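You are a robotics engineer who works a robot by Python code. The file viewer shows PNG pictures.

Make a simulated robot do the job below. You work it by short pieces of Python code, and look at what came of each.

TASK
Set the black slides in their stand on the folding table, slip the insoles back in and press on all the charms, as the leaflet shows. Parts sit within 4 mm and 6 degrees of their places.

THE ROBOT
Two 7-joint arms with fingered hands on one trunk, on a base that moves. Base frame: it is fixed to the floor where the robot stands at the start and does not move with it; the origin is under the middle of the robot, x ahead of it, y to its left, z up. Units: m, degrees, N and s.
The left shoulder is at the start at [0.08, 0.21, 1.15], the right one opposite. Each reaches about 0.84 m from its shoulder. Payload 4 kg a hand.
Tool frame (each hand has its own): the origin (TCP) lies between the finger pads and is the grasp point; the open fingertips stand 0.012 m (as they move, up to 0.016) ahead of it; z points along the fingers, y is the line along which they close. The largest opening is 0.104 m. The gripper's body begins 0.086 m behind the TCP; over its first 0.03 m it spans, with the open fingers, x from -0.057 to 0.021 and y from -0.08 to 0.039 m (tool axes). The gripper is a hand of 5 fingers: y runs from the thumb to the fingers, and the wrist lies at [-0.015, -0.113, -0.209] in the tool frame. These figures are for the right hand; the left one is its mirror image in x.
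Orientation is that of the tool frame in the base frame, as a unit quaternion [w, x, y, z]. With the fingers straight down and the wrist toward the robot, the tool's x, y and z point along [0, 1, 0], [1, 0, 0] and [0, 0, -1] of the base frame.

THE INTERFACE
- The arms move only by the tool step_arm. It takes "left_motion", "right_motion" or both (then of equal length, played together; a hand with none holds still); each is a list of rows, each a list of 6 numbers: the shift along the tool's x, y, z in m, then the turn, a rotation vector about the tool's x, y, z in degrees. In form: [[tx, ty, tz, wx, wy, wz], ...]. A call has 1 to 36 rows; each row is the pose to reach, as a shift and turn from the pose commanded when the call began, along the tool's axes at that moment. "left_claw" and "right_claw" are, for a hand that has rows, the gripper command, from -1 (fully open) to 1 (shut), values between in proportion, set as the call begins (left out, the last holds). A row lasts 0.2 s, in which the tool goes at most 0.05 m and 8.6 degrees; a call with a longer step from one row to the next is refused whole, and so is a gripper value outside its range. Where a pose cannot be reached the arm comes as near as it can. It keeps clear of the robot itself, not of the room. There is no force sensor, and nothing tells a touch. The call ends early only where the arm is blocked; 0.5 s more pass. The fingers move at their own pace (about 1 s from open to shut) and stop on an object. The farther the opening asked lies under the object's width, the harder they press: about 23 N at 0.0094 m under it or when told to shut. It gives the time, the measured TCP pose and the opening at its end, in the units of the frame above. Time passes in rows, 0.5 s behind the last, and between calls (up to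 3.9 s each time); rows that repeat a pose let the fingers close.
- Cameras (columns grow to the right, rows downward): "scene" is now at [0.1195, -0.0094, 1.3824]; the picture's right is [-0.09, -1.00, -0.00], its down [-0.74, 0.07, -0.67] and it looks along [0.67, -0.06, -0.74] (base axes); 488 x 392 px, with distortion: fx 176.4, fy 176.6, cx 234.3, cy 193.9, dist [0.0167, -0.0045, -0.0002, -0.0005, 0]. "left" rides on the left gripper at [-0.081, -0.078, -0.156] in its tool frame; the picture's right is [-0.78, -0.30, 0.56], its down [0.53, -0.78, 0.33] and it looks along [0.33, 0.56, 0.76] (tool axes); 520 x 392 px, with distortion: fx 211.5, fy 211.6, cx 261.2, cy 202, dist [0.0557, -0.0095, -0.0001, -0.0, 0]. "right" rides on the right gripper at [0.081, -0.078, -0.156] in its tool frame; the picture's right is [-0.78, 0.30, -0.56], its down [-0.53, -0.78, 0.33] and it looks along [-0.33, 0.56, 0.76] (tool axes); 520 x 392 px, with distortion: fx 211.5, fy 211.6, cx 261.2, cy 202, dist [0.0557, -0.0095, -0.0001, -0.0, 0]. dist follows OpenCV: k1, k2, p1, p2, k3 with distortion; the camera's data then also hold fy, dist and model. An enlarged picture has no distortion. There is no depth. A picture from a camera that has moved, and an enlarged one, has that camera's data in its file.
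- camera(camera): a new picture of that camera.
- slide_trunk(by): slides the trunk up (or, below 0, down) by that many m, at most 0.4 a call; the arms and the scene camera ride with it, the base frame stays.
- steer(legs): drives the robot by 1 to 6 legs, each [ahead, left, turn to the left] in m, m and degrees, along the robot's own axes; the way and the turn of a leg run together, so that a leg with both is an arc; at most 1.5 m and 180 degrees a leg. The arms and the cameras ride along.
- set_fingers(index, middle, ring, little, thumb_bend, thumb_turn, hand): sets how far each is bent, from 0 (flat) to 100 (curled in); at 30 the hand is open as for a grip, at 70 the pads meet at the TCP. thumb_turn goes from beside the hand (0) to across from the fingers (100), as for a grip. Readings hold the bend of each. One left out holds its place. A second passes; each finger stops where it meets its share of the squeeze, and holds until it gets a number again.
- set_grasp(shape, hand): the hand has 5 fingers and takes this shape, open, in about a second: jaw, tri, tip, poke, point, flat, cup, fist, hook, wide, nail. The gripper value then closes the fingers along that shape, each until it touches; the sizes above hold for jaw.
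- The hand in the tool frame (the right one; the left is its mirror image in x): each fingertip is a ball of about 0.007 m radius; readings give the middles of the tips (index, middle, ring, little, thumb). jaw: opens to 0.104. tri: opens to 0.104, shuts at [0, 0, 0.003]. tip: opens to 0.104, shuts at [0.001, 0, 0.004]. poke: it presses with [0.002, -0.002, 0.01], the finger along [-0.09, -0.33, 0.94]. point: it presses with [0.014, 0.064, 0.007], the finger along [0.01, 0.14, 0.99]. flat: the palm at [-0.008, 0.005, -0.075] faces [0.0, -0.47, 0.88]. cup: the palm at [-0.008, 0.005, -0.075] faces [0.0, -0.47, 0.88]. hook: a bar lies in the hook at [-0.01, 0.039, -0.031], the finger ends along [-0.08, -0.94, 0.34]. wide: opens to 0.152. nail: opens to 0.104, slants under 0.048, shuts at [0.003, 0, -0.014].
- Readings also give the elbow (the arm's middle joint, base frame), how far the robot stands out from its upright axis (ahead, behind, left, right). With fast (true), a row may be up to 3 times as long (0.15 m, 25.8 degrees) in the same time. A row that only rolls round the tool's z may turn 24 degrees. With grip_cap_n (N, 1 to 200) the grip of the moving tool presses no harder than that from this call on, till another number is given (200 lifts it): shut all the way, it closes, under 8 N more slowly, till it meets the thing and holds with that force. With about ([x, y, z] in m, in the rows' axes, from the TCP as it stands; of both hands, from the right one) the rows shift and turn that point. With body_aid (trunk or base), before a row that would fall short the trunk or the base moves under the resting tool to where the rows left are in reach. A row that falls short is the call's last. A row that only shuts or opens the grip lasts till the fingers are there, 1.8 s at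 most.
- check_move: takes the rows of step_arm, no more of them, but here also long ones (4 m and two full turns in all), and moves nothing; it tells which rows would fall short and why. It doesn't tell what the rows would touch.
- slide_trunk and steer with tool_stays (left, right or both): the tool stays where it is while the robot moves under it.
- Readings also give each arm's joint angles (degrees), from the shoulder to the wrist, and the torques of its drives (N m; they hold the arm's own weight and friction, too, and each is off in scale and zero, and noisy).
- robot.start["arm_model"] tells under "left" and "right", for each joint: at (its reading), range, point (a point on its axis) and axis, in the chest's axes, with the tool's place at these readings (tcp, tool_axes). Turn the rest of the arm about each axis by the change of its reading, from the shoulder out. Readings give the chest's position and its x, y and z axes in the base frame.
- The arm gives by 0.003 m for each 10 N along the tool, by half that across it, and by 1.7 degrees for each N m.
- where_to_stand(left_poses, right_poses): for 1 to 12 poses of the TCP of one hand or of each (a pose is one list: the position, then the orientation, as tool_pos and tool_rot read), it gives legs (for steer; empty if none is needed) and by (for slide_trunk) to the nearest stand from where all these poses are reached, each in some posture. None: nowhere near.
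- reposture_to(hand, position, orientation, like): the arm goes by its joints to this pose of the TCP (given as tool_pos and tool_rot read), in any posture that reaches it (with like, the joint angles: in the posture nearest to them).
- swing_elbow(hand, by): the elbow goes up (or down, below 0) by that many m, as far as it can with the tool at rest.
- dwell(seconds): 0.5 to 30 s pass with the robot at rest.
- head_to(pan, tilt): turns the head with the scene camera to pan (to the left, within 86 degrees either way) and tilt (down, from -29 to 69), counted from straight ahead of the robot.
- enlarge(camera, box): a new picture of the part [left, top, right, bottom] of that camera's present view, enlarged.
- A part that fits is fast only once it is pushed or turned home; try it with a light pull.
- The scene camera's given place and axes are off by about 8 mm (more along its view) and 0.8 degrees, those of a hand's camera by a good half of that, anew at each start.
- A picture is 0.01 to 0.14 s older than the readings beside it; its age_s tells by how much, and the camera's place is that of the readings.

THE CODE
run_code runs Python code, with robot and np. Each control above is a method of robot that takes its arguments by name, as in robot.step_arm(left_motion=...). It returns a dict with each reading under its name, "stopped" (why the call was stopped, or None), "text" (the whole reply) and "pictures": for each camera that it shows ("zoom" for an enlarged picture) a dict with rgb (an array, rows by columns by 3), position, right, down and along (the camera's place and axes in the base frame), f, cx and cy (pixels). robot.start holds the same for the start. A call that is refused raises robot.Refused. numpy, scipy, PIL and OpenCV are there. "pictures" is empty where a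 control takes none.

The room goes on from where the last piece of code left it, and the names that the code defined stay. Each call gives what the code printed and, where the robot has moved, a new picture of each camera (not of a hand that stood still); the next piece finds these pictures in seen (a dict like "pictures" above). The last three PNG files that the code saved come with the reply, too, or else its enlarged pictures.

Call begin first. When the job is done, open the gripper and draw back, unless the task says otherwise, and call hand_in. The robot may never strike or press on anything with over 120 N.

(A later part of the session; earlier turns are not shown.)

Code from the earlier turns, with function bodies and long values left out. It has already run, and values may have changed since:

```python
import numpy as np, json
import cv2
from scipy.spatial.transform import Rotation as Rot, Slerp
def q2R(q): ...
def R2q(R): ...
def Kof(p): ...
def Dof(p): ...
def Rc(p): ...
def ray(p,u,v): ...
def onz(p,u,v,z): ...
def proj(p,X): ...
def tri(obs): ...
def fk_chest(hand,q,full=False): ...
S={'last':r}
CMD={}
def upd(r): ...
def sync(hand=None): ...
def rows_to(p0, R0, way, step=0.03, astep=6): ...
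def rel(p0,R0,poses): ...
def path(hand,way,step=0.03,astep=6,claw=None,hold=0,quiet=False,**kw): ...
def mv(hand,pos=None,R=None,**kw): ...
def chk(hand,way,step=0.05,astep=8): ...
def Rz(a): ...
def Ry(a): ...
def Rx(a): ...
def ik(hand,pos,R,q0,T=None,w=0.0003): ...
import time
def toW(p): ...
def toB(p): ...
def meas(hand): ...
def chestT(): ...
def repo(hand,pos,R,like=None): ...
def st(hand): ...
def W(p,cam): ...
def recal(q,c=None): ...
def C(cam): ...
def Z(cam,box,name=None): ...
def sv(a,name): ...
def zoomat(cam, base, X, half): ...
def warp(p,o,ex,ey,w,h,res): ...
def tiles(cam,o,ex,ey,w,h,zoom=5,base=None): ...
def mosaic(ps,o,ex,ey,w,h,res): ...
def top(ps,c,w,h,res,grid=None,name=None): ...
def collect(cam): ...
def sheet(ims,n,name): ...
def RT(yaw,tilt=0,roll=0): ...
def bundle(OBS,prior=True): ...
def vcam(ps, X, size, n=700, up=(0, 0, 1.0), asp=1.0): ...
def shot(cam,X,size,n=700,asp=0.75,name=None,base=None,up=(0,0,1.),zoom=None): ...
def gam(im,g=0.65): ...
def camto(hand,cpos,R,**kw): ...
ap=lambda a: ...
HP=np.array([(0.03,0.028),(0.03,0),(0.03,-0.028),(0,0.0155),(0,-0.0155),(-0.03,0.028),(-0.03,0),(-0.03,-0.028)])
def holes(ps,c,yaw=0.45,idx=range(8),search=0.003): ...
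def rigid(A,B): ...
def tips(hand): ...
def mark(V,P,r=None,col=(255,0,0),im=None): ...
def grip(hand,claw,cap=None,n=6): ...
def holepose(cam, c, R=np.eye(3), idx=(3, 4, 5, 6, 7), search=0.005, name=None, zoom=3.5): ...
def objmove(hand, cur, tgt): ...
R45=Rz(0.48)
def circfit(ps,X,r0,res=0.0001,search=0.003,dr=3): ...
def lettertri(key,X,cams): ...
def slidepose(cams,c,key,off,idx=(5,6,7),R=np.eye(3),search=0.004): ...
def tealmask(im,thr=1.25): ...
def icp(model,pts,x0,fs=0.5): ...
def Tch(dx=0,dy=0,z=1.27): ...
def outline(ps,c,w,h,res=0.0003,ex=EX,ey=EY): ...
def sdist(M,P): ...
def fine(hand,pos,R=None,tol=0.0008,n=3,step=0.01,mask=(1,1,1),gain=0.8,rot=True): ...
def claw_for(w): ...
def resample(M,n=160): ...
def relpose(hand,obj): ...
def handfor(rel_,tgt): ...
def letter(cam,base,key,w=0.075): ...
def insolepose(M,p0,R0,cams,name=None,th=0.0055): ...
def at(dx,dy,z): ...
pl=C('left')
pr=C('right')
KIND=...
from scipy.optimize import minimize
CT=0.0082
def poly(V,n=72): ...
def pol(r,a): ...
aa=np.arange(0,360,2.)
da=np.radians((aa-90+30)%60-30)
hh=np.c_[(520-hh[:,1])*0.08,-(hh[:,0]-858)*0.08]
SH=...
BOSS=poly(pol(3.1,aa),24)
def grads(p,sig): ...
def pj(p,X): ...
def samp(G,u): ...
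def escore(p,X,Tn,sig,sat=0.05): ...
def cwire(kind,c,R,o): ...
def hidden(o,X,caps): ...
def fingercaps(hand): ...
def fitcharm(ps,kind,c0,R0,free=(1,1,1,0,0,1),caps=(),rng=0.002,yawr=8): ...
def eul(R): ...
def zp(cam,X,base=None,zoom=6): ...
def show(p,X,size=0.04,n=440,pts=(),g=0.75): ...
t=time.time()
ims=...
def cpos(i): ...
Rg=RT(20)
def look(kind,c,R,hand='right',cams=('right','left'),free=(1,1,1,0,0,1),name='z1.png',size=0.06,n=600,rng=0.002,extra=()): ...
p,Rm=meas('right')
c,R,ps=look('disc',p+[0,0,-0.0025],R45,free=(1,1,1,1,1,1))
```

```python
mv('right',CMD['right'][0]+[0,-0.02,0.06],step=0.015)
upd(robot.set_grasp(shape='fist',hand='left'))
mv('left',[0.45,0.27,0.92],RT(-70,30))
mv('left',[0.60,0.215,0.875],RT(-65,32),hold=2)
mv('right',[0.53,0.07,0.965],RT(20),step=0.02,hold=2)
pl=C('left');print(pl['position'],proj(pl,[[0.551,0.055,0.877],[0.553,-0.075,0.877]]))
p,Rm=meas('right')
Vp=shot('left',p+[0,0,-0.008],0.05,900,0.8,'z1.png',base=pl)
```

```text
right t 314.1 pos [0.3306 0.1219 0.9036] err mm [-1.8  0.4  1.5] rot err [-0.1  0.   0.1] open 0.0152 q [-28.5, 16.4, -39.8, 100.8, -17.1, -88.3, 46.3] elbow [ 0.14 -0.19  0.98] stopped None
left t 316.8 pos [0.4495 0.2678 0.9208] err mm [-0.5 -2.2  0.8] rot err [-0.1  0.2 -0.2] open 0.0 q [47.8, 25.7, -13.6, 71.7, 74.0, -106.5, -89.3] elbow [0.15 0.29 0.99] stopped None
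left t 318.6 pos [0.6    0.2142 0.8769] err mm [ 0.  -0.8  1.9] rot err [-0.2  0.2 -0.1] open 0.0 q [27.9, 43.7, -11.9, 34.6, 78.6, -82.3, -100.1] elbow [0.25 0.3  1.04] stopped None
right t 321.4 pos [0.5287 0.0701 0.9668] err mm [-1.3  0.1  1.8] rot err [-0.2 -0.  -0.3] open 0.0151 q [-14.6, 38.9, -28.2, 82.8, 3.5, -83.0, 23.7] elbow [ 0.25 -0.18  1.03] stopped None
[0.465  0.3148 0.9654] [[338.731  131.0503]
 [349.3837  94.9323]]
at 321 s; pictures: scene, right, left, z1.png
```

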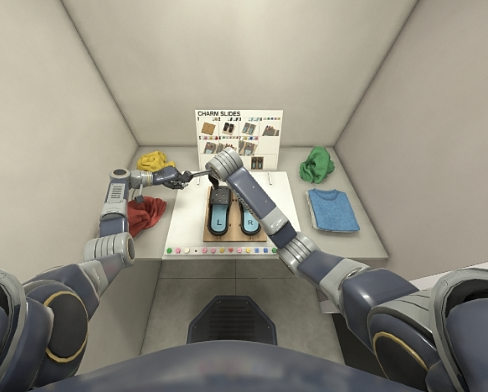

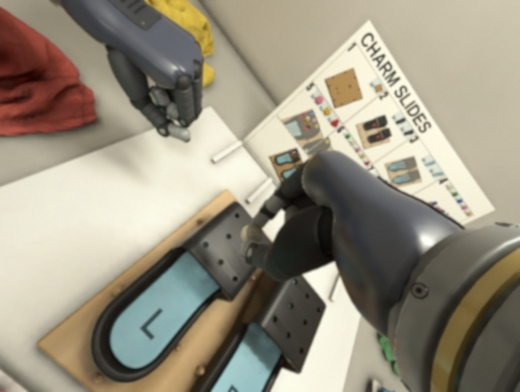

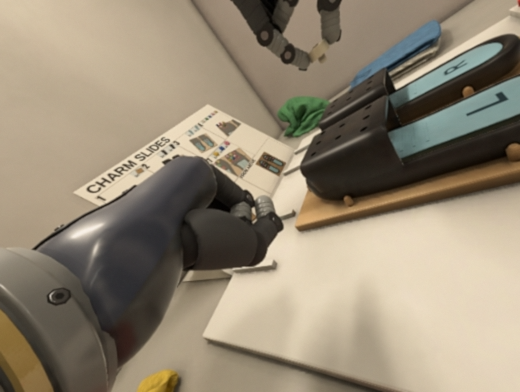

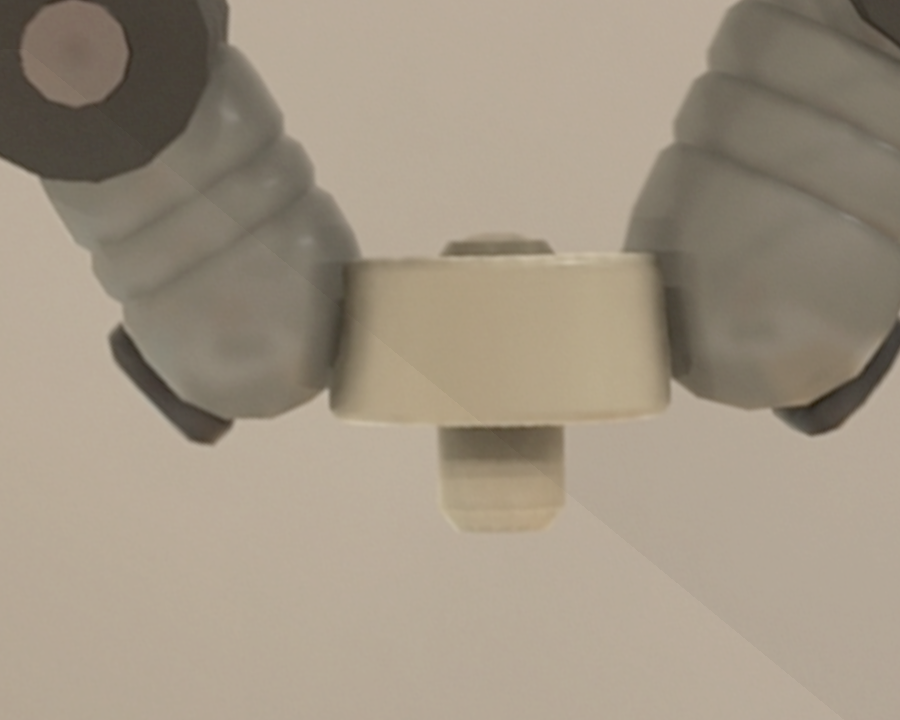

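```python
CT=0.0086;ZS=0.876;CH=0.0090
HOLE=poly(pol(3.8,aa),36)
ST={'L':dict(c=np.array([0.5505,0.0552,ZS]),yaw=-0.5,on={}),'R':dict(c=np.array([0.5535,-0.075,ZS]),yaw=-0.9,on={})}
def hpos(s,i): s=ST[s];return s['c']+Rz(s['yaw'])@np.r_[HP[i],0]
def ccaps(c,kind):
    r=0.0045;rr=0.003 if kind in('square','star') else 0.005
    return [(c+[rr*np.cos(a),rr*np.sin(a),-0.0045],0.0052) for a in np.arange(6)*np.pi/3]
def strapwire(s,o,caps,skip=()):
    st_=ST[s];R=Rz(st_['yaw']);Xs=[];Ts=[]
    cs={i:(hpos(s,i)+[0,0,v['h']],v) for i,v in st_['on'].items()}
    for i in range(8):
        if i in skip: continue
        oc=list(caps)+[q for j,(c,v) in cs.items() if j!=i for q in ccaps(c,v['kind'])]
        if i in cs: c,v=cs[i];X,Tn,_=cwire(v['kind'],c,Rz(v['yaw']+st_['yaw']),o);X,Tn=X[::2],Tn[::2]
        else: X,Tn=hpos(s,i)+HOLE[0],HOLE[1]
        m=~hidden(o,X,oc);Xs.append(X[m]);Ts.append(Tn[m])
    return np.vstack(Xs),np.vstack(Ts)
def fitstrap(p,s,caps,yawfree,rng=0.003,skip=()):
    o=p['position'];X,Tn=strapwire(s,o,caps,skip);c=ST[s]['c'];u=pj(p,X);k=(u[:,0]>8)&(u[:,0]<511)&(u[:,1]>8)&(u[:,1]<383);X,Tn=X[k]-c,Tn[k]
    a=(c-o)/np.linalg.norm(c-o);e1=np.cross(a,[0,0,1]);e1/=np.linalg.norm(e1);B=np.array([e1,np.cross(a,e1),a])
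    def f(x,sig):
        R=Rz(x[3]*yawfree);return -escore(p,c+x[:3]@B*1e-3+X@R.T,Tn@R.T,sig).mean()+2e-4*(x[:2]**2).sum()+1e-3*x[2]**2+5e-4*x[3]**2
    g=np.arange(-rng,rng+1e-9,0.0004)*1000;cand=[np.array([a_,b_,0,0]) for a_ in g for b_ in g];v=[f(x,2.2) for x in cand];res=[]
    for i in np.argsort(v)[:2]:
        x=cand[i]
        for sig,s0 in ((2.2,0.5),(1.2,0.2)):
            r=minimize(f,x,args=(sig,),method='Nelder-Mead',options=dict(initial_simplex=x+np.r_[np.zeros((1,4)),np.eye(4)*s0],xatol=0.02,fatol=1e-4));x=r.x
        res.append((r.fun,x))
    v,x=min(res,key=lambda a:a[0]);return x[:3]@B*1e-3,x[3]*yawfree,-v,len(X)
def shifted(p,d): q=dict(p);q['position']=p['position']-d;return q
def both(s,X,caps,skip=(),zr=4,zl=6):
    pr_=zp('right',X,zoom=zr);pl_=zp('left',X,zoom=zl)
    d,dy,v,n=fitstrap(pr_,s,caps,1,skip=skip);ST[s]['yaw']+=dy
    d2,_,v2,n2=fitstrap(pl_,s,caps,0,skip=skip)
    print('   strap',s,'yaw %.2f'%ST[s]['yaw'],'shift R',np.round(d*1000,1),'%.2f'%v,n,'L',np.round(d2*1000,1),'%.2f'%v2,n2)
    return shifted(pr_,d),shifted(pl_,d2),d,d2
HELD={}
def servo_meas(s,i,name='z1.png',free=(1,1,1,1,1,1),rng=0.0015):
    kind=HELD['kind'];p,Rm=meas('right');c=p+Rm@HELD['p'];R=Rm@HELD['R'];h=hpos(s,i)
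    caps=fingercaps('right');a,b,d,d2=both(s,(c+h)/2,caps+ccaps(c,kind))
    caps=[(q-d,r) for q,r in caps]
    c,R,v=fitcharm([a,b],kind,c-d,R,free,caps,rng,yawr=0)
    HELD['p']=Rm.T@(c+d-p);HELD['R']=Rm.T@R
    tip=c-R[:,2]*(CH+0.006)
    print('   held',kind,'tip-hole mm',np.round((tip-h)*1000,1),'rpy',eul(R),'score %.2f'%v,'in tool',np.round(HELD['p']*1000,1))
    if name: sheet([show(q,(c+h)/2,0.07,600,[(cwire(kind,c,R,q['position'])[0],(0,0,255)),(strapwire(s,q['position'],caps+ccaps(c,kind))[0],(0,255,0)),(tip,(255,0,0))]) for q in (a,b)],2,name)
    return c,R,tip,h
HELD.update(kind='disc',p=np.array([0.0003,0.0002,0.0028]),R=RT(20).T@R45)
a,b,d,d2=both('L',ST['L']['c'],fingercaps('right'))
h=hpos('L',3)
mv('right',h+[0,0,0.035],RT(20),step=0.015,hold=2)
t=time.time();o=servo_meas('L',3);print(time.time()-t)
```

```text
strap L yaw -1.37 shift R [ 1.  -0.2  0. ] 0.72 235 L [-0.7 -0.2  0.1] 0.93 288
right t 322.8 pos [0.5495 0.07   0.9124] err mm [-1.4 -0.7  1.4] rot err [-0.1  0.1  0.2] open 0.0151 q [-14.2, 37.0, -28.2, 73.9, 3.3, -72.3, 22.4] elbow [ 0.24 -0.18  1.02] stopped None
   strap L yaw -1.30 shift R [ 0.  -0.9  0.8] 0.61 184 L [-0.7 -0.1  0. ] 0.92 288
   held disc tip-hole mm [-2.3  1.2 19.7] rpy [ 3.  -0.2  0.7] score 0.43 in tool [ 0.5 -0.8  1. ]
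4.955305814743042
at 323 s; pictures: scene, right, z1.png
```

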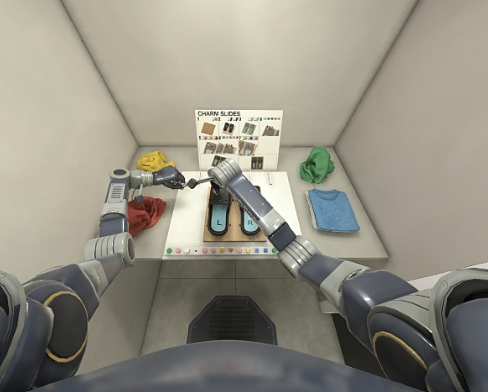

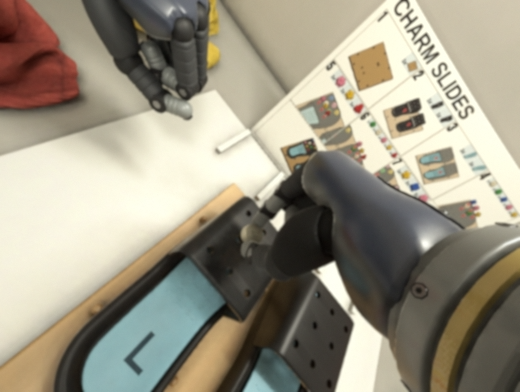

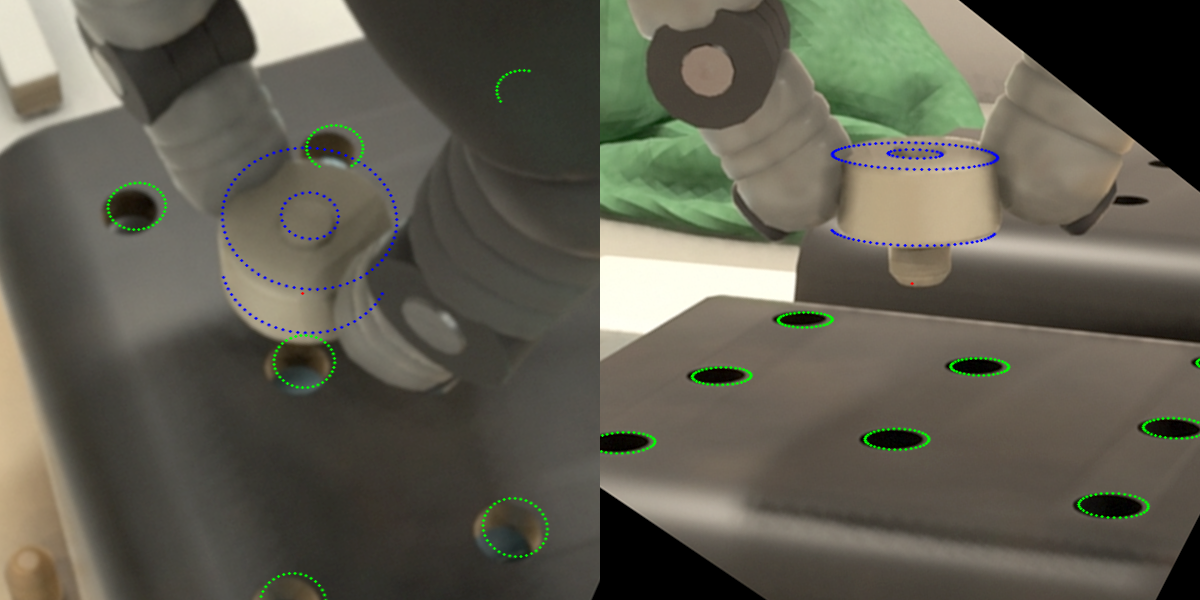

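```python
def show(p,X,size=0.04,n=440,pts=(),g=0.75):
    X=np.array(X,float);d=X-p['position'];L=np.linalg.norm(d);d=d/L;ex=np.cross(d,[0,0,1.]);ex/=np.linalg.norm(ex);ey=np.cross(d,ex)
    im=gam(warp(p,X,ex,ey,size,size,size/n)[0],g).copy()
    V=dict(position=p['position'],right=ex,down=ey,along=d,f=L/(size/n),cx=n/2-.5,cy=n/2-.5)
    for P,col in pts:
        for u in pj(V,np.atleast_2d(P)): cv2.circle(im,(int(u[0]*16),int(u[1]*16)),13,col,-1,cv2.LINE_AA,4)
    return im
def nudge(d,step=0.004,hold=1,dR=None):
    return mv('right',CMD['right'][0]+np.array(d),None if dR is None else dR@CMD['right'][1],step=step,hold=hold,quiet=True)
c,R,tip,h=o
nudge(h+[0,0,0.004]-tip);c,R,tip,h=servo_meas('L',3,'z1.png')
nudge(h+[0,0,0.002]-tip);c,R,tip,h=servo_meas('L',3,'z2.png')
```

```text
strap L yaw -1.07 shift R [ 0.9 -1.5 -1.2] 0.55 196 L [-0.5 -0.3 -0.1] 0.88 248
   held disc tip-hole mm [-1.6 -0.5  4.2] rpy [0.4 1.4 0.7] score 0.52 in tool [-0.1 -1.3  2.2]
   strap L yaw -0.96 shift R [-1.3 -1.  -0.4] 0.51 177 L [-0.6 -0.1  0. ] 0.88 214
   held disc tip-hole mm [-0.4  0.3  1.4] rpy [0.1 0.9 0.6] score 0.53 in tool [ 0.8 -2.5  1.5]
at 325 s; pictures: scene, right, z1.png, z2.png
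```

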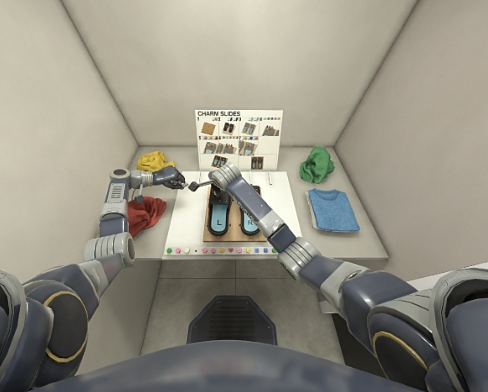

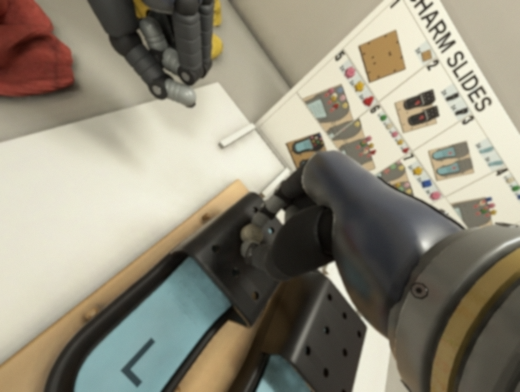

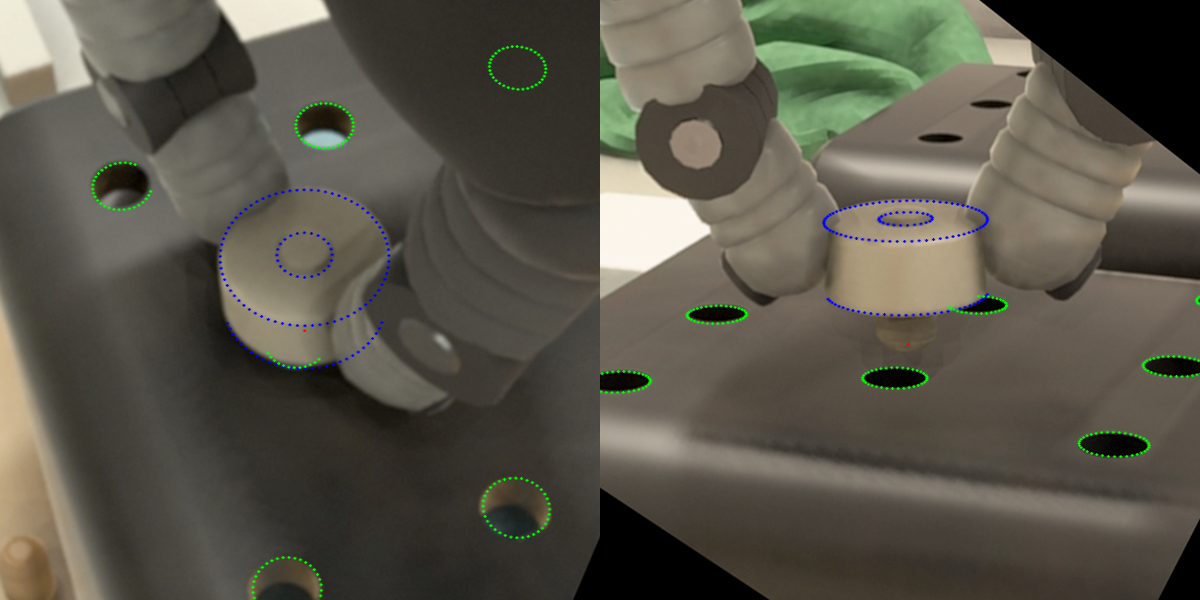

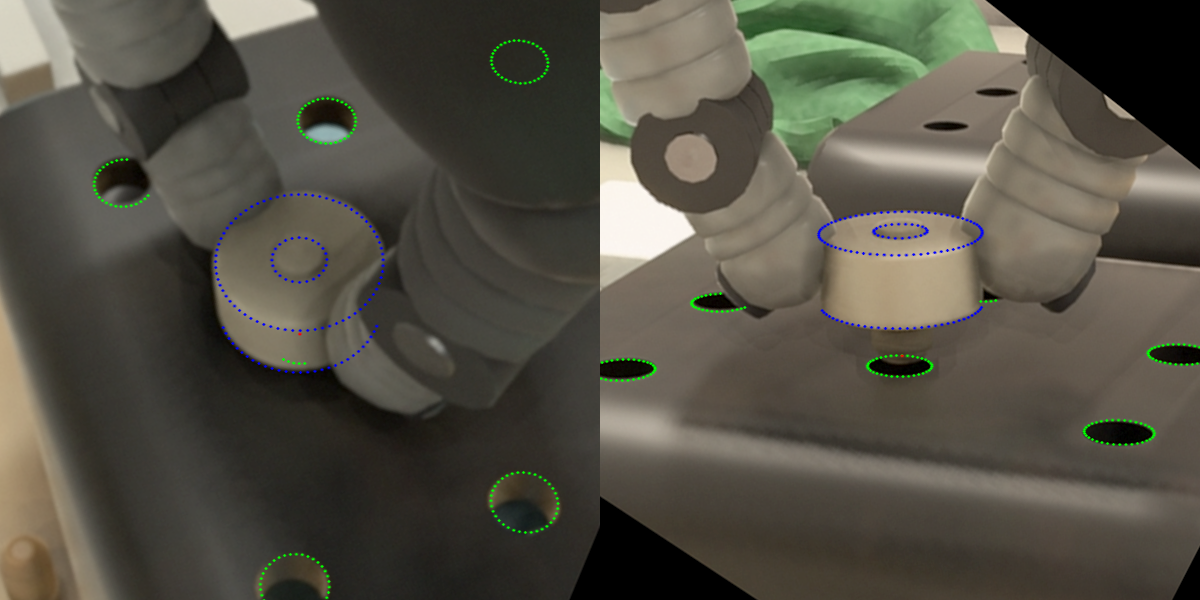

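```python
nudge([0.0003,-0.0002,-0.005],step=0.002);c,R,tip,h=servo_meas('L',3,'z1.png');st('right');print(S['last']['right_joint torques'])
nudge([0,0,-0.003],step=0.002);c,R,tip,h=servo_meas('L',3,'z2.png');st('right');print(S['last']['right_joint torques'])
```

```text
strap L yaw -1.27 shift R [-0.  -1.2 -0.6] 0.51 170 L [-0.6 -0.2 -0. ] 0.83 198
   held disc tip-hole mm [ 0.6 -0.1 -3.5] rpy [-1.4 -0.5  0.6] score 0.57 in tool [ 0.7 -1.7  2.5]
right t 325.5 pos [0.5531 0.0697 0.8894] err mm [-2.  -0.2  1.2] rot err [-0.   0.   0.2] open 0.0151 q [-14.2, 35.9, -28.3, 70.7, 2.7, -68.1, 22.5] elbow [ 0.23 -0.18  1.02] stopped None
[-0.47, 9.62, 2.47, 6.08, -0.33, 0.82, -0.03]
   strap L yaw -0.99 shift R [ 0.1 -0.3  0.1] 0.50 167 L [-0.6 -0.4 -0.1] 0.90 179
   held disc tip-hole mm [ 0.6 -0.2 -4.7] rpy [-1.1 -0.7  0.6] score 0.57 in tool [ 1.3 -2.   2.2]
right t 326.2 pos [0.5537 0.07   0.8885] err mm [-1.3  0.2  3.3] rot err [ 0.  -0.2  0.2] open 0.0152 q [-14.2, 35.8, -28.3, 70.5, 2.6, -67.6, 22.5] elbow [ 0.24 -0.18  1.02] stopped None
[-0.14, 8.46, 1.73, 4.52, -0.26, 0.54, -0.05]
at 326 s; pictures: scene, right, z1.png, z2.png
```

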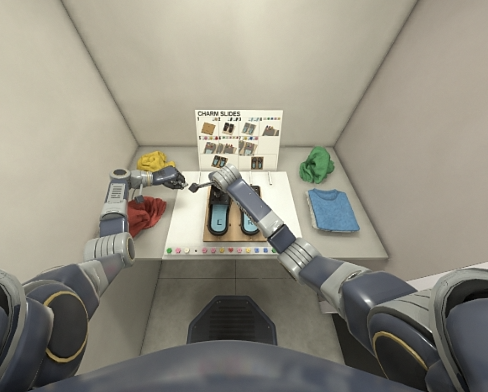

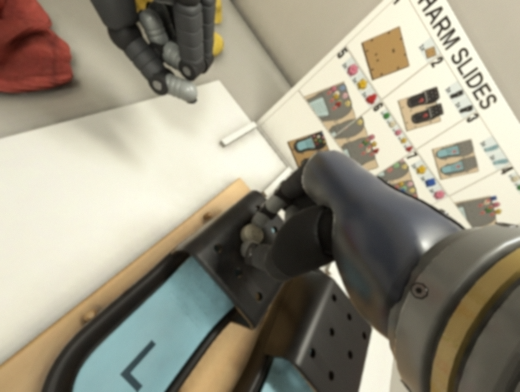

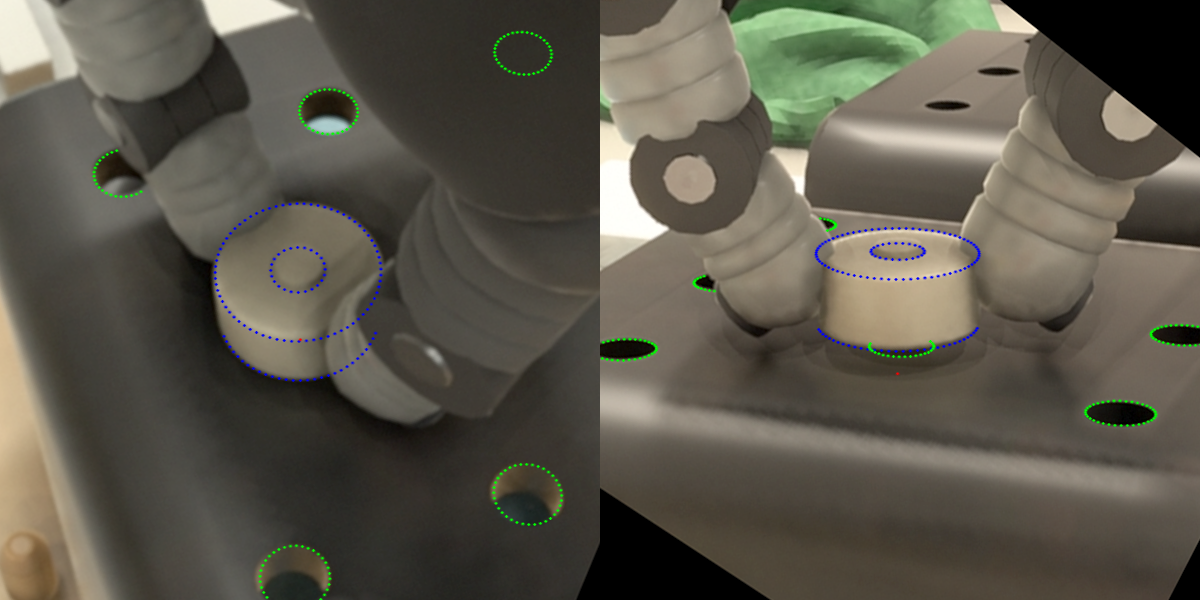

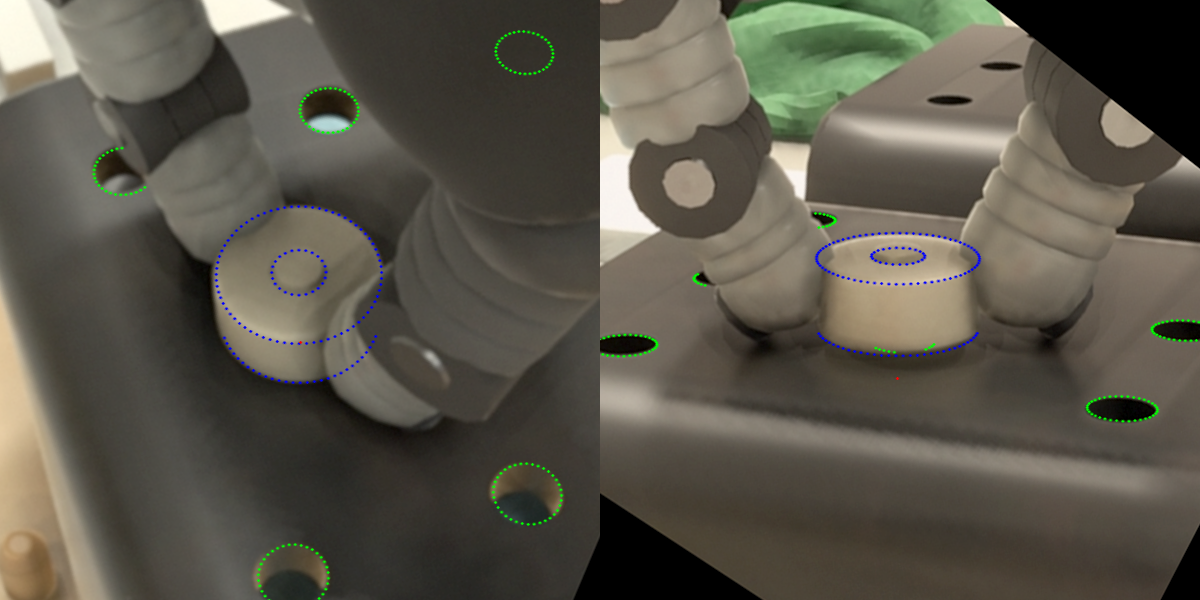

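```python
nudge([0,0,0.0015])
grip('right',claw_for(0.026),8,6)
nudge([0,0,0.03],step=0.006)
def seat(s,i,kind,yaw,name='z1.png',h0=0.0098,free=(1,1,1,1,1,1),size=0.06):
    h=hpos(s,i);caps=fingercaps('right');old=ST[s]['on'].pop(i,None)
    a,b,d,d2=both(s,h+[0,0,0.005],caps+ccaps(h+[0,0,h0],kind),skip=(i,))
    oc=[(q-d,r) for q,r in caps]+[q for j,v in ST[s]['on'].items() for q in ccaps(hpos(s,j)+[0,0,v['h']],v['kind'])]
    c,R,v=fitcharm([a,b],kind,h+[0,0,h0],Rz(yaw+ST[s]['yaw']),free,oc,0.001,yawr=6)
    e=eul(R);print('   seat',s,i,kind,'top-hole mm',np.round((c-h)*1000,2),'rpy',e,'yaw vs slide %.1f'%(e[2]-ST[s]['yaw']),'score %.2f'%v)
    ST[s]['on'][i]=dict(kind=kind,yaw=e[2]-ST[s]['yaw'],h=(c-h)[2])
    if name: sheet([show(q,c,size,600,[(cwire(kind,c,R,q['position'])[0][::2],(0,0,255))]) for q in (a,b)],2,name)
    return c,R
c,R=seat('L',3,'disc',0)
upd(robot.set_grasp(shape='poke',hand='right'));print(S['last']['right_fingertips'],S['last']['right_bend'])
p,Rm=meas('right');V=shot('left',p+[0,0,0.0],0.1,800,1.0);sv(mark(V,np.r_[tips('right')[[0]],[p+Rm@[0.002,-0.002,0.01]]]),'z2.png')
```

```text
right t 329.2 pos [0.5536 0.0702 0.8887] err mm [-1.4  0.4  2. ] rot err [-0.1 -0.1  0.2] open 0.0241 q [-14.2, 35.9, -28.3, 70.4, 2.7, -67.8, 22.5] elbow [ 0.24 -0.18  1.02] stopped None
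  bend [59.0, 94.0, 95.0, 97.0, 61.0, 100.0] tips [[-0.0003, 0.0199, 0.0036], [-0.0077, -0.0041, -0.0475], [-0.0245, -0.007, -0.0556], [-0.0355, -0.0069, -0.0623], [-0.0003, -0.0207, 0.0027]]
   strap L yaw -1.43 shift R [ 0.4 -0.7 -0.2] 0.64 161 L [-0.5 -0.1  0.1] 0.91 240
   seat L 3 disc top-hole mm [0.3  0.27 8.85] rpy [-0.4 -1.  -1.4] yaw vs slide 0.0 score 0.72
[[0.0005, 0.0067, 0.0047], [-0.0097, -0.0029, -0.0414], [-0.0249, -0.007, -0.0525], [-0.0384, -0.0091, -0.0574], [0.0104, 0.001, -0.0379]] [65.0, 90.0, 94.0, 93.0, 100.0, 95.0]
at 332 s; pictures: scene, right, z1.png, z2.png
```

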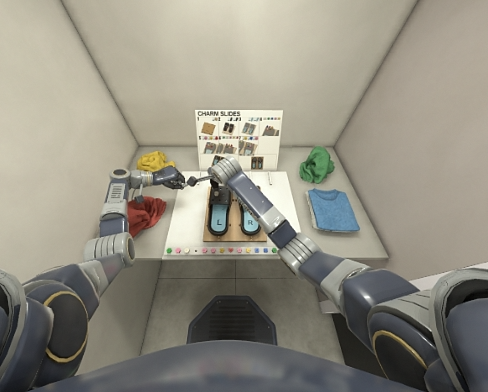

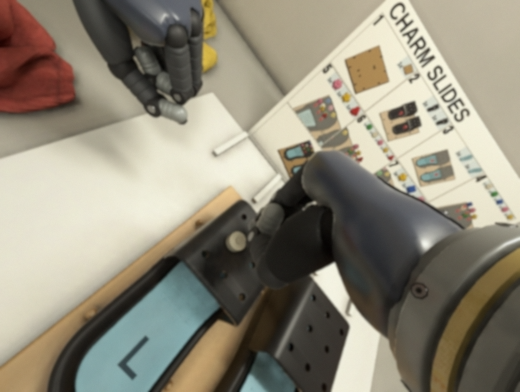

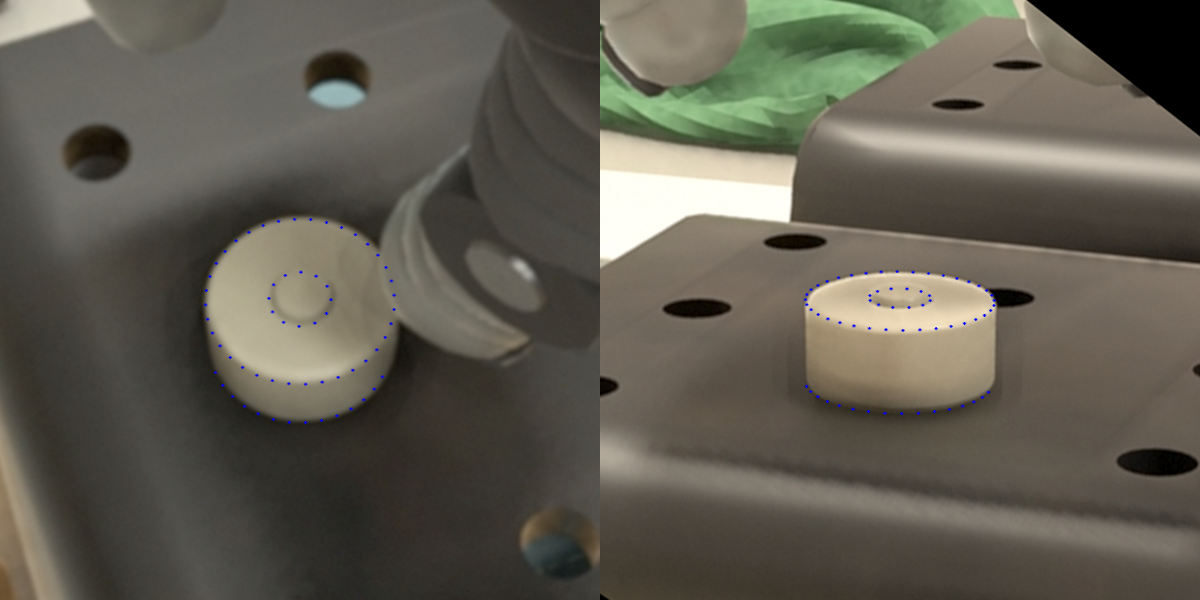

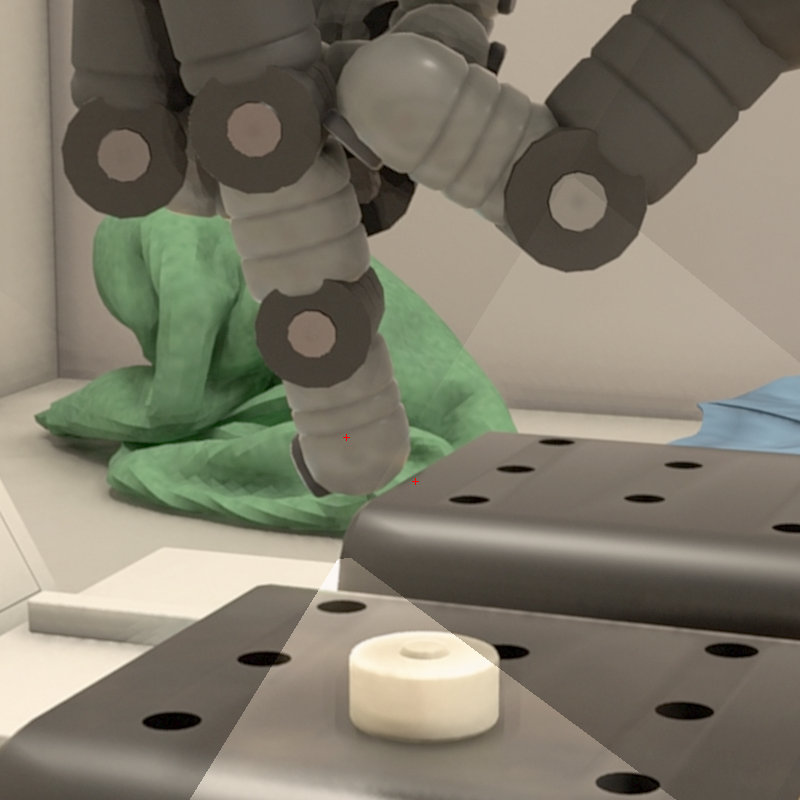

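```python
r=grip('right',1,200,6)
upd(robot.set_grasp(shape='tip',hand='right'));grip('right',claw_for(0.028),8,8)
def pulltest(s,i,yaw,cap=3,lift=0.004,name='z2.png'):
    v=ST[s]['on'][i];c=hpos(s,i)+[0,0,v['h']];Rg=RT(yaw)
    mv('right',c+[0,0,0.02],Rg,step=0.015,hold=1,quiet=True);fine('right',c+[0.0003,0,0.0045],Rg,n=3,step=0.005)
    grip('right',1,cap,12)
    a=zp('left',c);nudge([0,0,lift],step=0.002,hold=2);b=zp('left',c);st('right')
    sheet([show(q,c,0.07,600,[(strapwire(s,q['position'],[])[0][::2],(0,255,0))]) for q in (a,b)],2,name)
    return a,b
a,b=pulltest('L',3,20)
```

```text
right t 333.6 pos [0.5541 0.0704 0.9172] err mm [-1.   0.5  0.5] rot err [-0.1 -0.1  0.2] open 0.0 q [-13.4, 38.2, -29.3, 73.3, 4.3, -72.5, 22.6] elbow [ 0.25 -0.18  1.02] stopped None
  bend [71.0, 93.0, 95.0, 96.0, 100.0, 100.0] tips [[0.0027, 0.0012, 0.0023], [-0.0085, -0.0022, -0.0471], [-0.0248, -0.0072, -0.0556], [-0.0375, -0.0081, -0.062], [0.0064, -0.0026, -0.0406]]
right t 337.3 pos [0.554  0.0704 0.9172] err mm [-1.1  0.5  0.5] rot err [-0.1 -0.1  0.2] open 0.0266 q [-13.4, 38.2, -29.3, 73.3, 4.3, -72.5, 22.6] elbow [ 0.25 -0.18  1.02] stopped None
  bend [59.0, 93.0, 95.0, 96.0, 59.0, 100.0] tips [[0.0007, 0.0204, 0.0044], [-0.0092, -0.004, -0.0474], [-0.0248, -0.0072, -0.0556], [-0.0364, -0.0082, -0.0612], [0.0002, -0.0219, 0.0032]]
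right fine [0.5516 0.0711 0.8888] err [ 0.5  0.4 -0.6] [-0.2  0.1  0.2] cmd-off [ 2.  -0.3 -1.4] n 1
right t 342.0 pos [0.5517 0.0712 0.8893] err mm [-1.5  0.8  1.4] rot err [-0.2 -0.1  0.3] open 0.0135 q [-13.5, 36.0, -29.7, 70.9, 3.1, -68.1, 23.2] elbow [ 0.24 -0.18  1.02] stopped None
  bend [64.0, 96.0, 98.0, 99.0, 64.0, 100.0] tips [[0.0013, 0.0127, 0.0039], [-0.0083, -0.003, -0.0521], [-0.0244, -0.0072, -0.0601], [-0.0357, -0.0066, -0.0653], [0.001, -0.0164, 0.0029]]
right t 342.9 pos [0.5503 0.0699 0.8933] err mm [-2.9 -0.5  1.4] rot err [ 0.   0.1 -0. ] open 0.0115 q [-13.6, 36.2, -29.4, 71.4, 3.2, -68.8, 23.5] elbow [ 0.24 -0.18  1.02] stopped None
at 343 s; pictures: scene, right, z2.png
```

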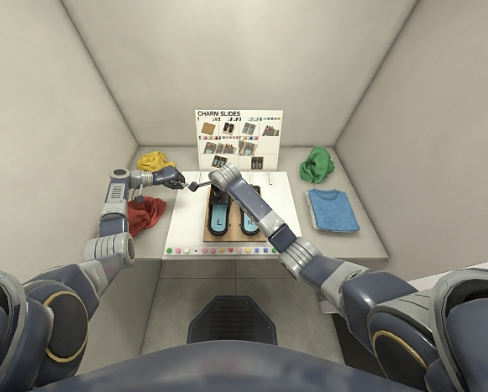

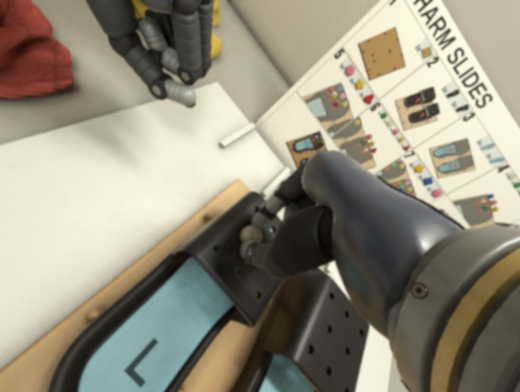

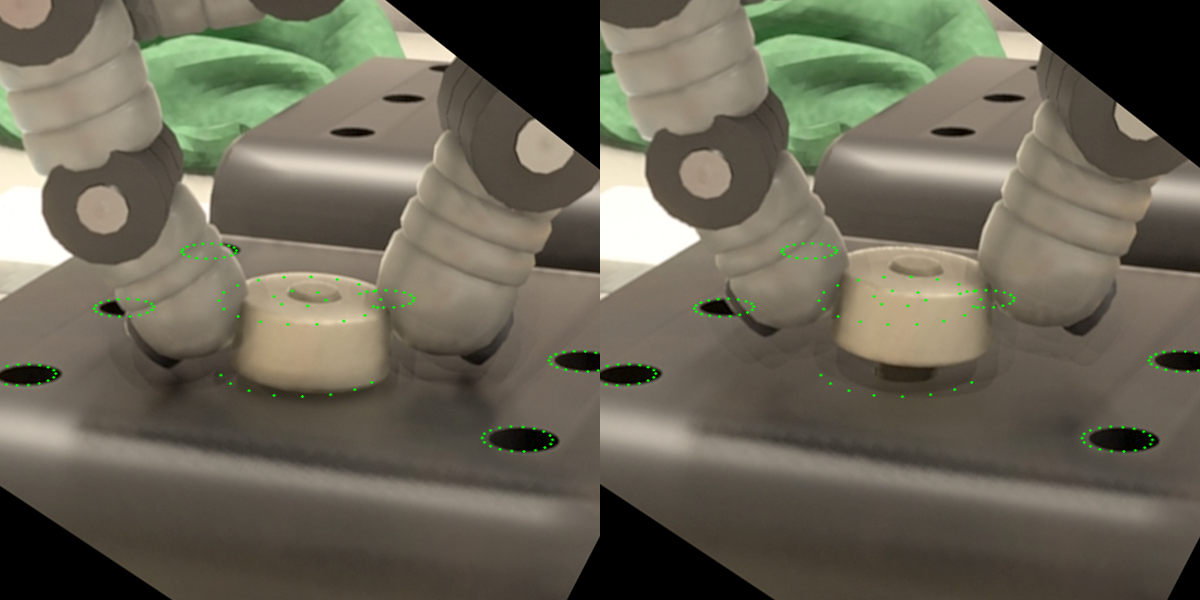

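```python
nudge([0,0,-0.004],step=0.002)
grip('right',claw_for(0.026),8,6);nudge([0,0,0.025],step=0.006)
upd(robot.set_grasp(shape='poke',hand='right'));grip('right',1,200,5)
def force(tau0):
    r=S['last'];q=np.array(r['right_joint angles']);T=chestT();M0=fk_chest('right',q);J=np.zeros((3,7))
    for i in range(7):
        d=np.zeros(7);d[i]=0.1;J[:,i]=T[:3,:3]@(fk_chest('right',q+d)[:3,3]-M0[:3,3])/np.radians(0.1)
    return np.linalg.lstsq(J.T,np.array(r['right_joint torques'])-tau0,rcond=None)[0]
PK=np.array([0.002,0.0008,0.0028])
c=hpos('L',3)+[0,0,CH];Rg=RT(20)
tcp=c+[0,0,0.0013+0.007]-Rg@PK
mv('right',tcp+[0,0,0.008],Rg,step=0.008,hold=1,quiet=True);fine('right',tcp+[0,0,0.003],Rg,n=3)
tau0=np.array(S['last']['right_joint torques']);ims=[show(zp('left',c),c,0.06,400),show(zp('right',c),c,0.06,400)]
for dz in (0.005,0.003,0.003,0.002):
    nudge([0,0,-dz],step=0.002,hold=2);st('right');print(force(tau0),S['last']['right_fingertips'][0]);ims.append(show(zp('left',c),c,0.06,400))
nudge([0,0,0.035],step=0.006)
sheet(ims,3,'z1.png')
```

```text
right t 346.0 pos [0.5523 0.0705 0.8883] err mm [-0.9  0.1  0.4] rot err [-0.1  0.  -0. ] open 0.026 q [-13.6, 35.9, -29.5, 71.0, 3.0, -68.2, 23.5] elbow [ 0.24 -0.18  1.01] stopped None
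  bend [59.0, 93.0, 95.0, 96.0, 61.0, 100.0] tips [[0.0002, 0.0194, 0.0035], [-0.0088, -0.0047, -0.0472], [-0.0241, -0.0068, -0.0554], [-0.0366, -0.0072, -0.062], [0.0003, -0.0221, 0.0034]]
right t 350.1 pos [0.5522 0.0702 0.9144] err mm [-1.  -0.2  1.5] rot err [-0.1  0.  -0. ] open 0.0 q [-13.7, 37.6, -29.0, 73.5, 3.8, -72.2, 23.0] elbow [ 0.24 -0.18  1.02] stopped None
  bend [71.0, 93.0, 95.0, 96.0, 100.0, 100.0] tips [[0.0016, 0.0011, 0.003], [-0.0076, -0.004, -0.047], [-0.0246, -0.0072, -0.0557], [-0.0372, -0.0084, -0.0618], [0.0065, -0.003, -0.0408]]
right fine [0.5506 0.0685 0.8998] err [-0.3 -0.   0.7] [ 0.  -0.3  0.4] cmd-off [ 1.1 -0.4  0. ] n 1
right t 353.1 pos [0.55   0.0688 0.8957] err mm [-1.9  0.7  1.6] rot err [ 0. -0.  0.] open 0.0 q [-13.3, 35.8, -29.2, 72.4, 3.1, -69.3, 22.6] elbow [ 0.24 -0.18  1.02] stopped None
[ 1.3552  0.7327 -2.8936] [0.0012, 0.0005, 0.0024]
right t 354.4 pos [0.5504 0.0693 0.8957] err mm [-1.6  1.2  4.6] rot err [ 0.1 -0.3  0.2] open 0.0 q [-13.3, 35.7, -29.2, 72.4, 3.0, -68.9, 22.7] elbow [ 0.24 -0.18  1.02] stopped None
[-0.2024 -0.3783 -5.9077] [0.0023, 0.0015, 0.0028]
right t 355.7 pos [0.5521 0.0691 0.8951] err mm [0.1 1.  7. ] rot err [ 0.4 -0.5  0.1] open 0.0 q [-13.3, 35.8, -29.1, 71.9, 3.0, -68.3, 22.7] elbow [ 0.24 -0.18  1.02] stopped None
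[  0.9035   2.1729 -10.7127] [0.0025, 0.0001, 0.0019]
right t 356.7 pos [0.5531 0.0696 0.8943] err mm [1.2 1.5 8.2] rot err [ 0.3 -0.6  0. ] open 0.0 q [-13.3, 35.7, -29.1, 71.8, 2.9, -68.0, 22.8] elbow [ 0.23 -0.18  1.02] stopped None
[ -0.982    1.2337 -10.4575] [0.0038, -0.0066, 0.0006]
at 358 s; pictures: scene, right, z1.png
```

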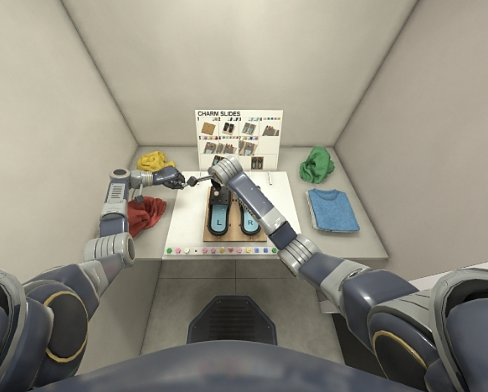

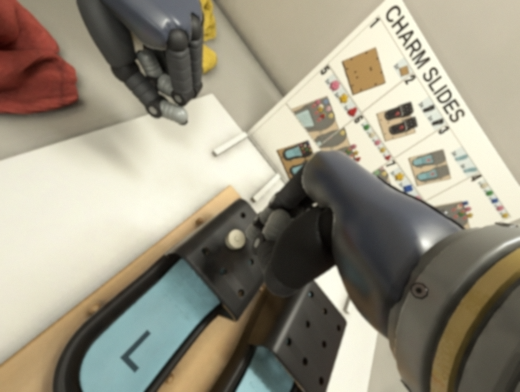

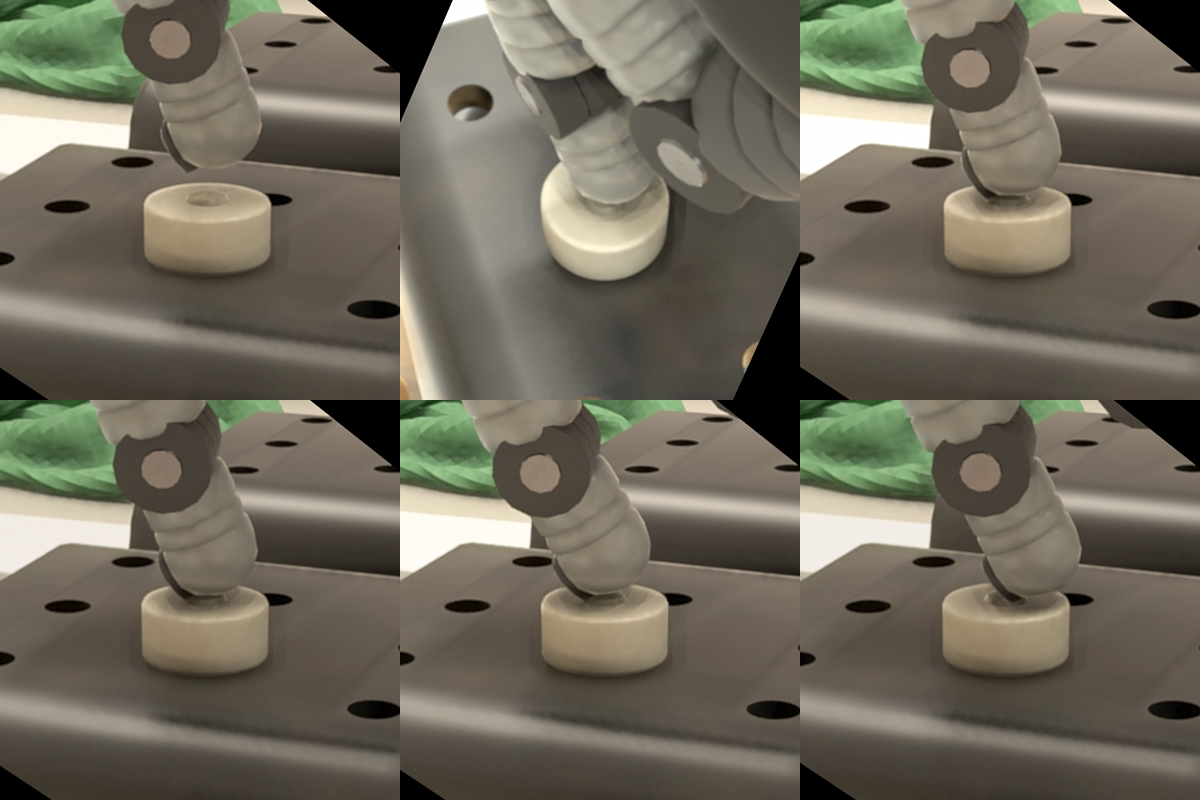

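```python
upd(robot.set_grasp(shape='tip',hand='right'));grip('right',claw_for(0.028),8,8)
c,R=seat('L',3,'disc',0)
a,b=pulltest('L',3,20)
```

```text
right t 362.3 pos [0.5511 0.0684 0.9227] err mm [-0.8  0.2  1.6] rot err [-0.1  0.   0.2] open 0.0307 q [-13.5, 37.6, -28.6, 75.0, 3.9, -73.6, 22.2] elbow [ 0.25 -0.18  1.02] stopped None
  bend [59.0, 93.0, 95.0, 96.0, 58.0, 100.0] tips [[-0.0001, 0.021, 0.0043], [-0.0087, -0.0043, -0.0466], [-0.025, -0.0069, -0.0546], [-0.0372, -0.0084, -0.0618], [0.0002, -0.0221, 0.0023]]
   strap L yaw -1.54 shift R [ 0.6  0.1 -1.7] 0.62 166 L [-0.7 -0.2  0. ] 0.90 240
   seat L 3 disc top-hole mm [-0.16  0.21  8.9 ] rpy [-0.3 -0.9 -1.5] yaw vs slide 0.0 score 0.74
right fine [0.552  0.0713 0.8893] err [ 0.8  0.6 -0.1] [-0.1  0.1 -0.3] cmd-off [ 1.4 -0.2 -1. ] n 2
right t 368.0 pos [0.5512 0.0713 0.8903] err mm [-1.5  0.8  1.9] rot err [-0.2  0.1  0.1] open 0.0165 q [-14.1, 35.7, -28.8, 71.1, 2.4, -68.4, 23.5] elbow [ 0.23 -0.18  1.01] stopped None
  bend [63.0, 97.0, 98.0, 99.0, 63.0, 100.0] tips [[0.0008, 0.0155, 0.0036], [-0.0086, -0.0031, -0.0526], [-0.0246, -0.0063, -0.0604], [-0.0362, -0.0079, -0.0652], [0.0, -0.0161, 0.003]]
right t 368.9 pos [0.5517 0.0711 0.8944] err mm [-0.9  0.6  2. ] rot err [-0.2  0.1  0.1] open 0.0155 q [-14.1, 36.0, -28.7, 71.5, 2.5, -69.0, 23.4] elbow [ 0.24 -0.18  1.02] stopped None
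at 369 s; pictures: scene, right, z1.png, z2.png
```

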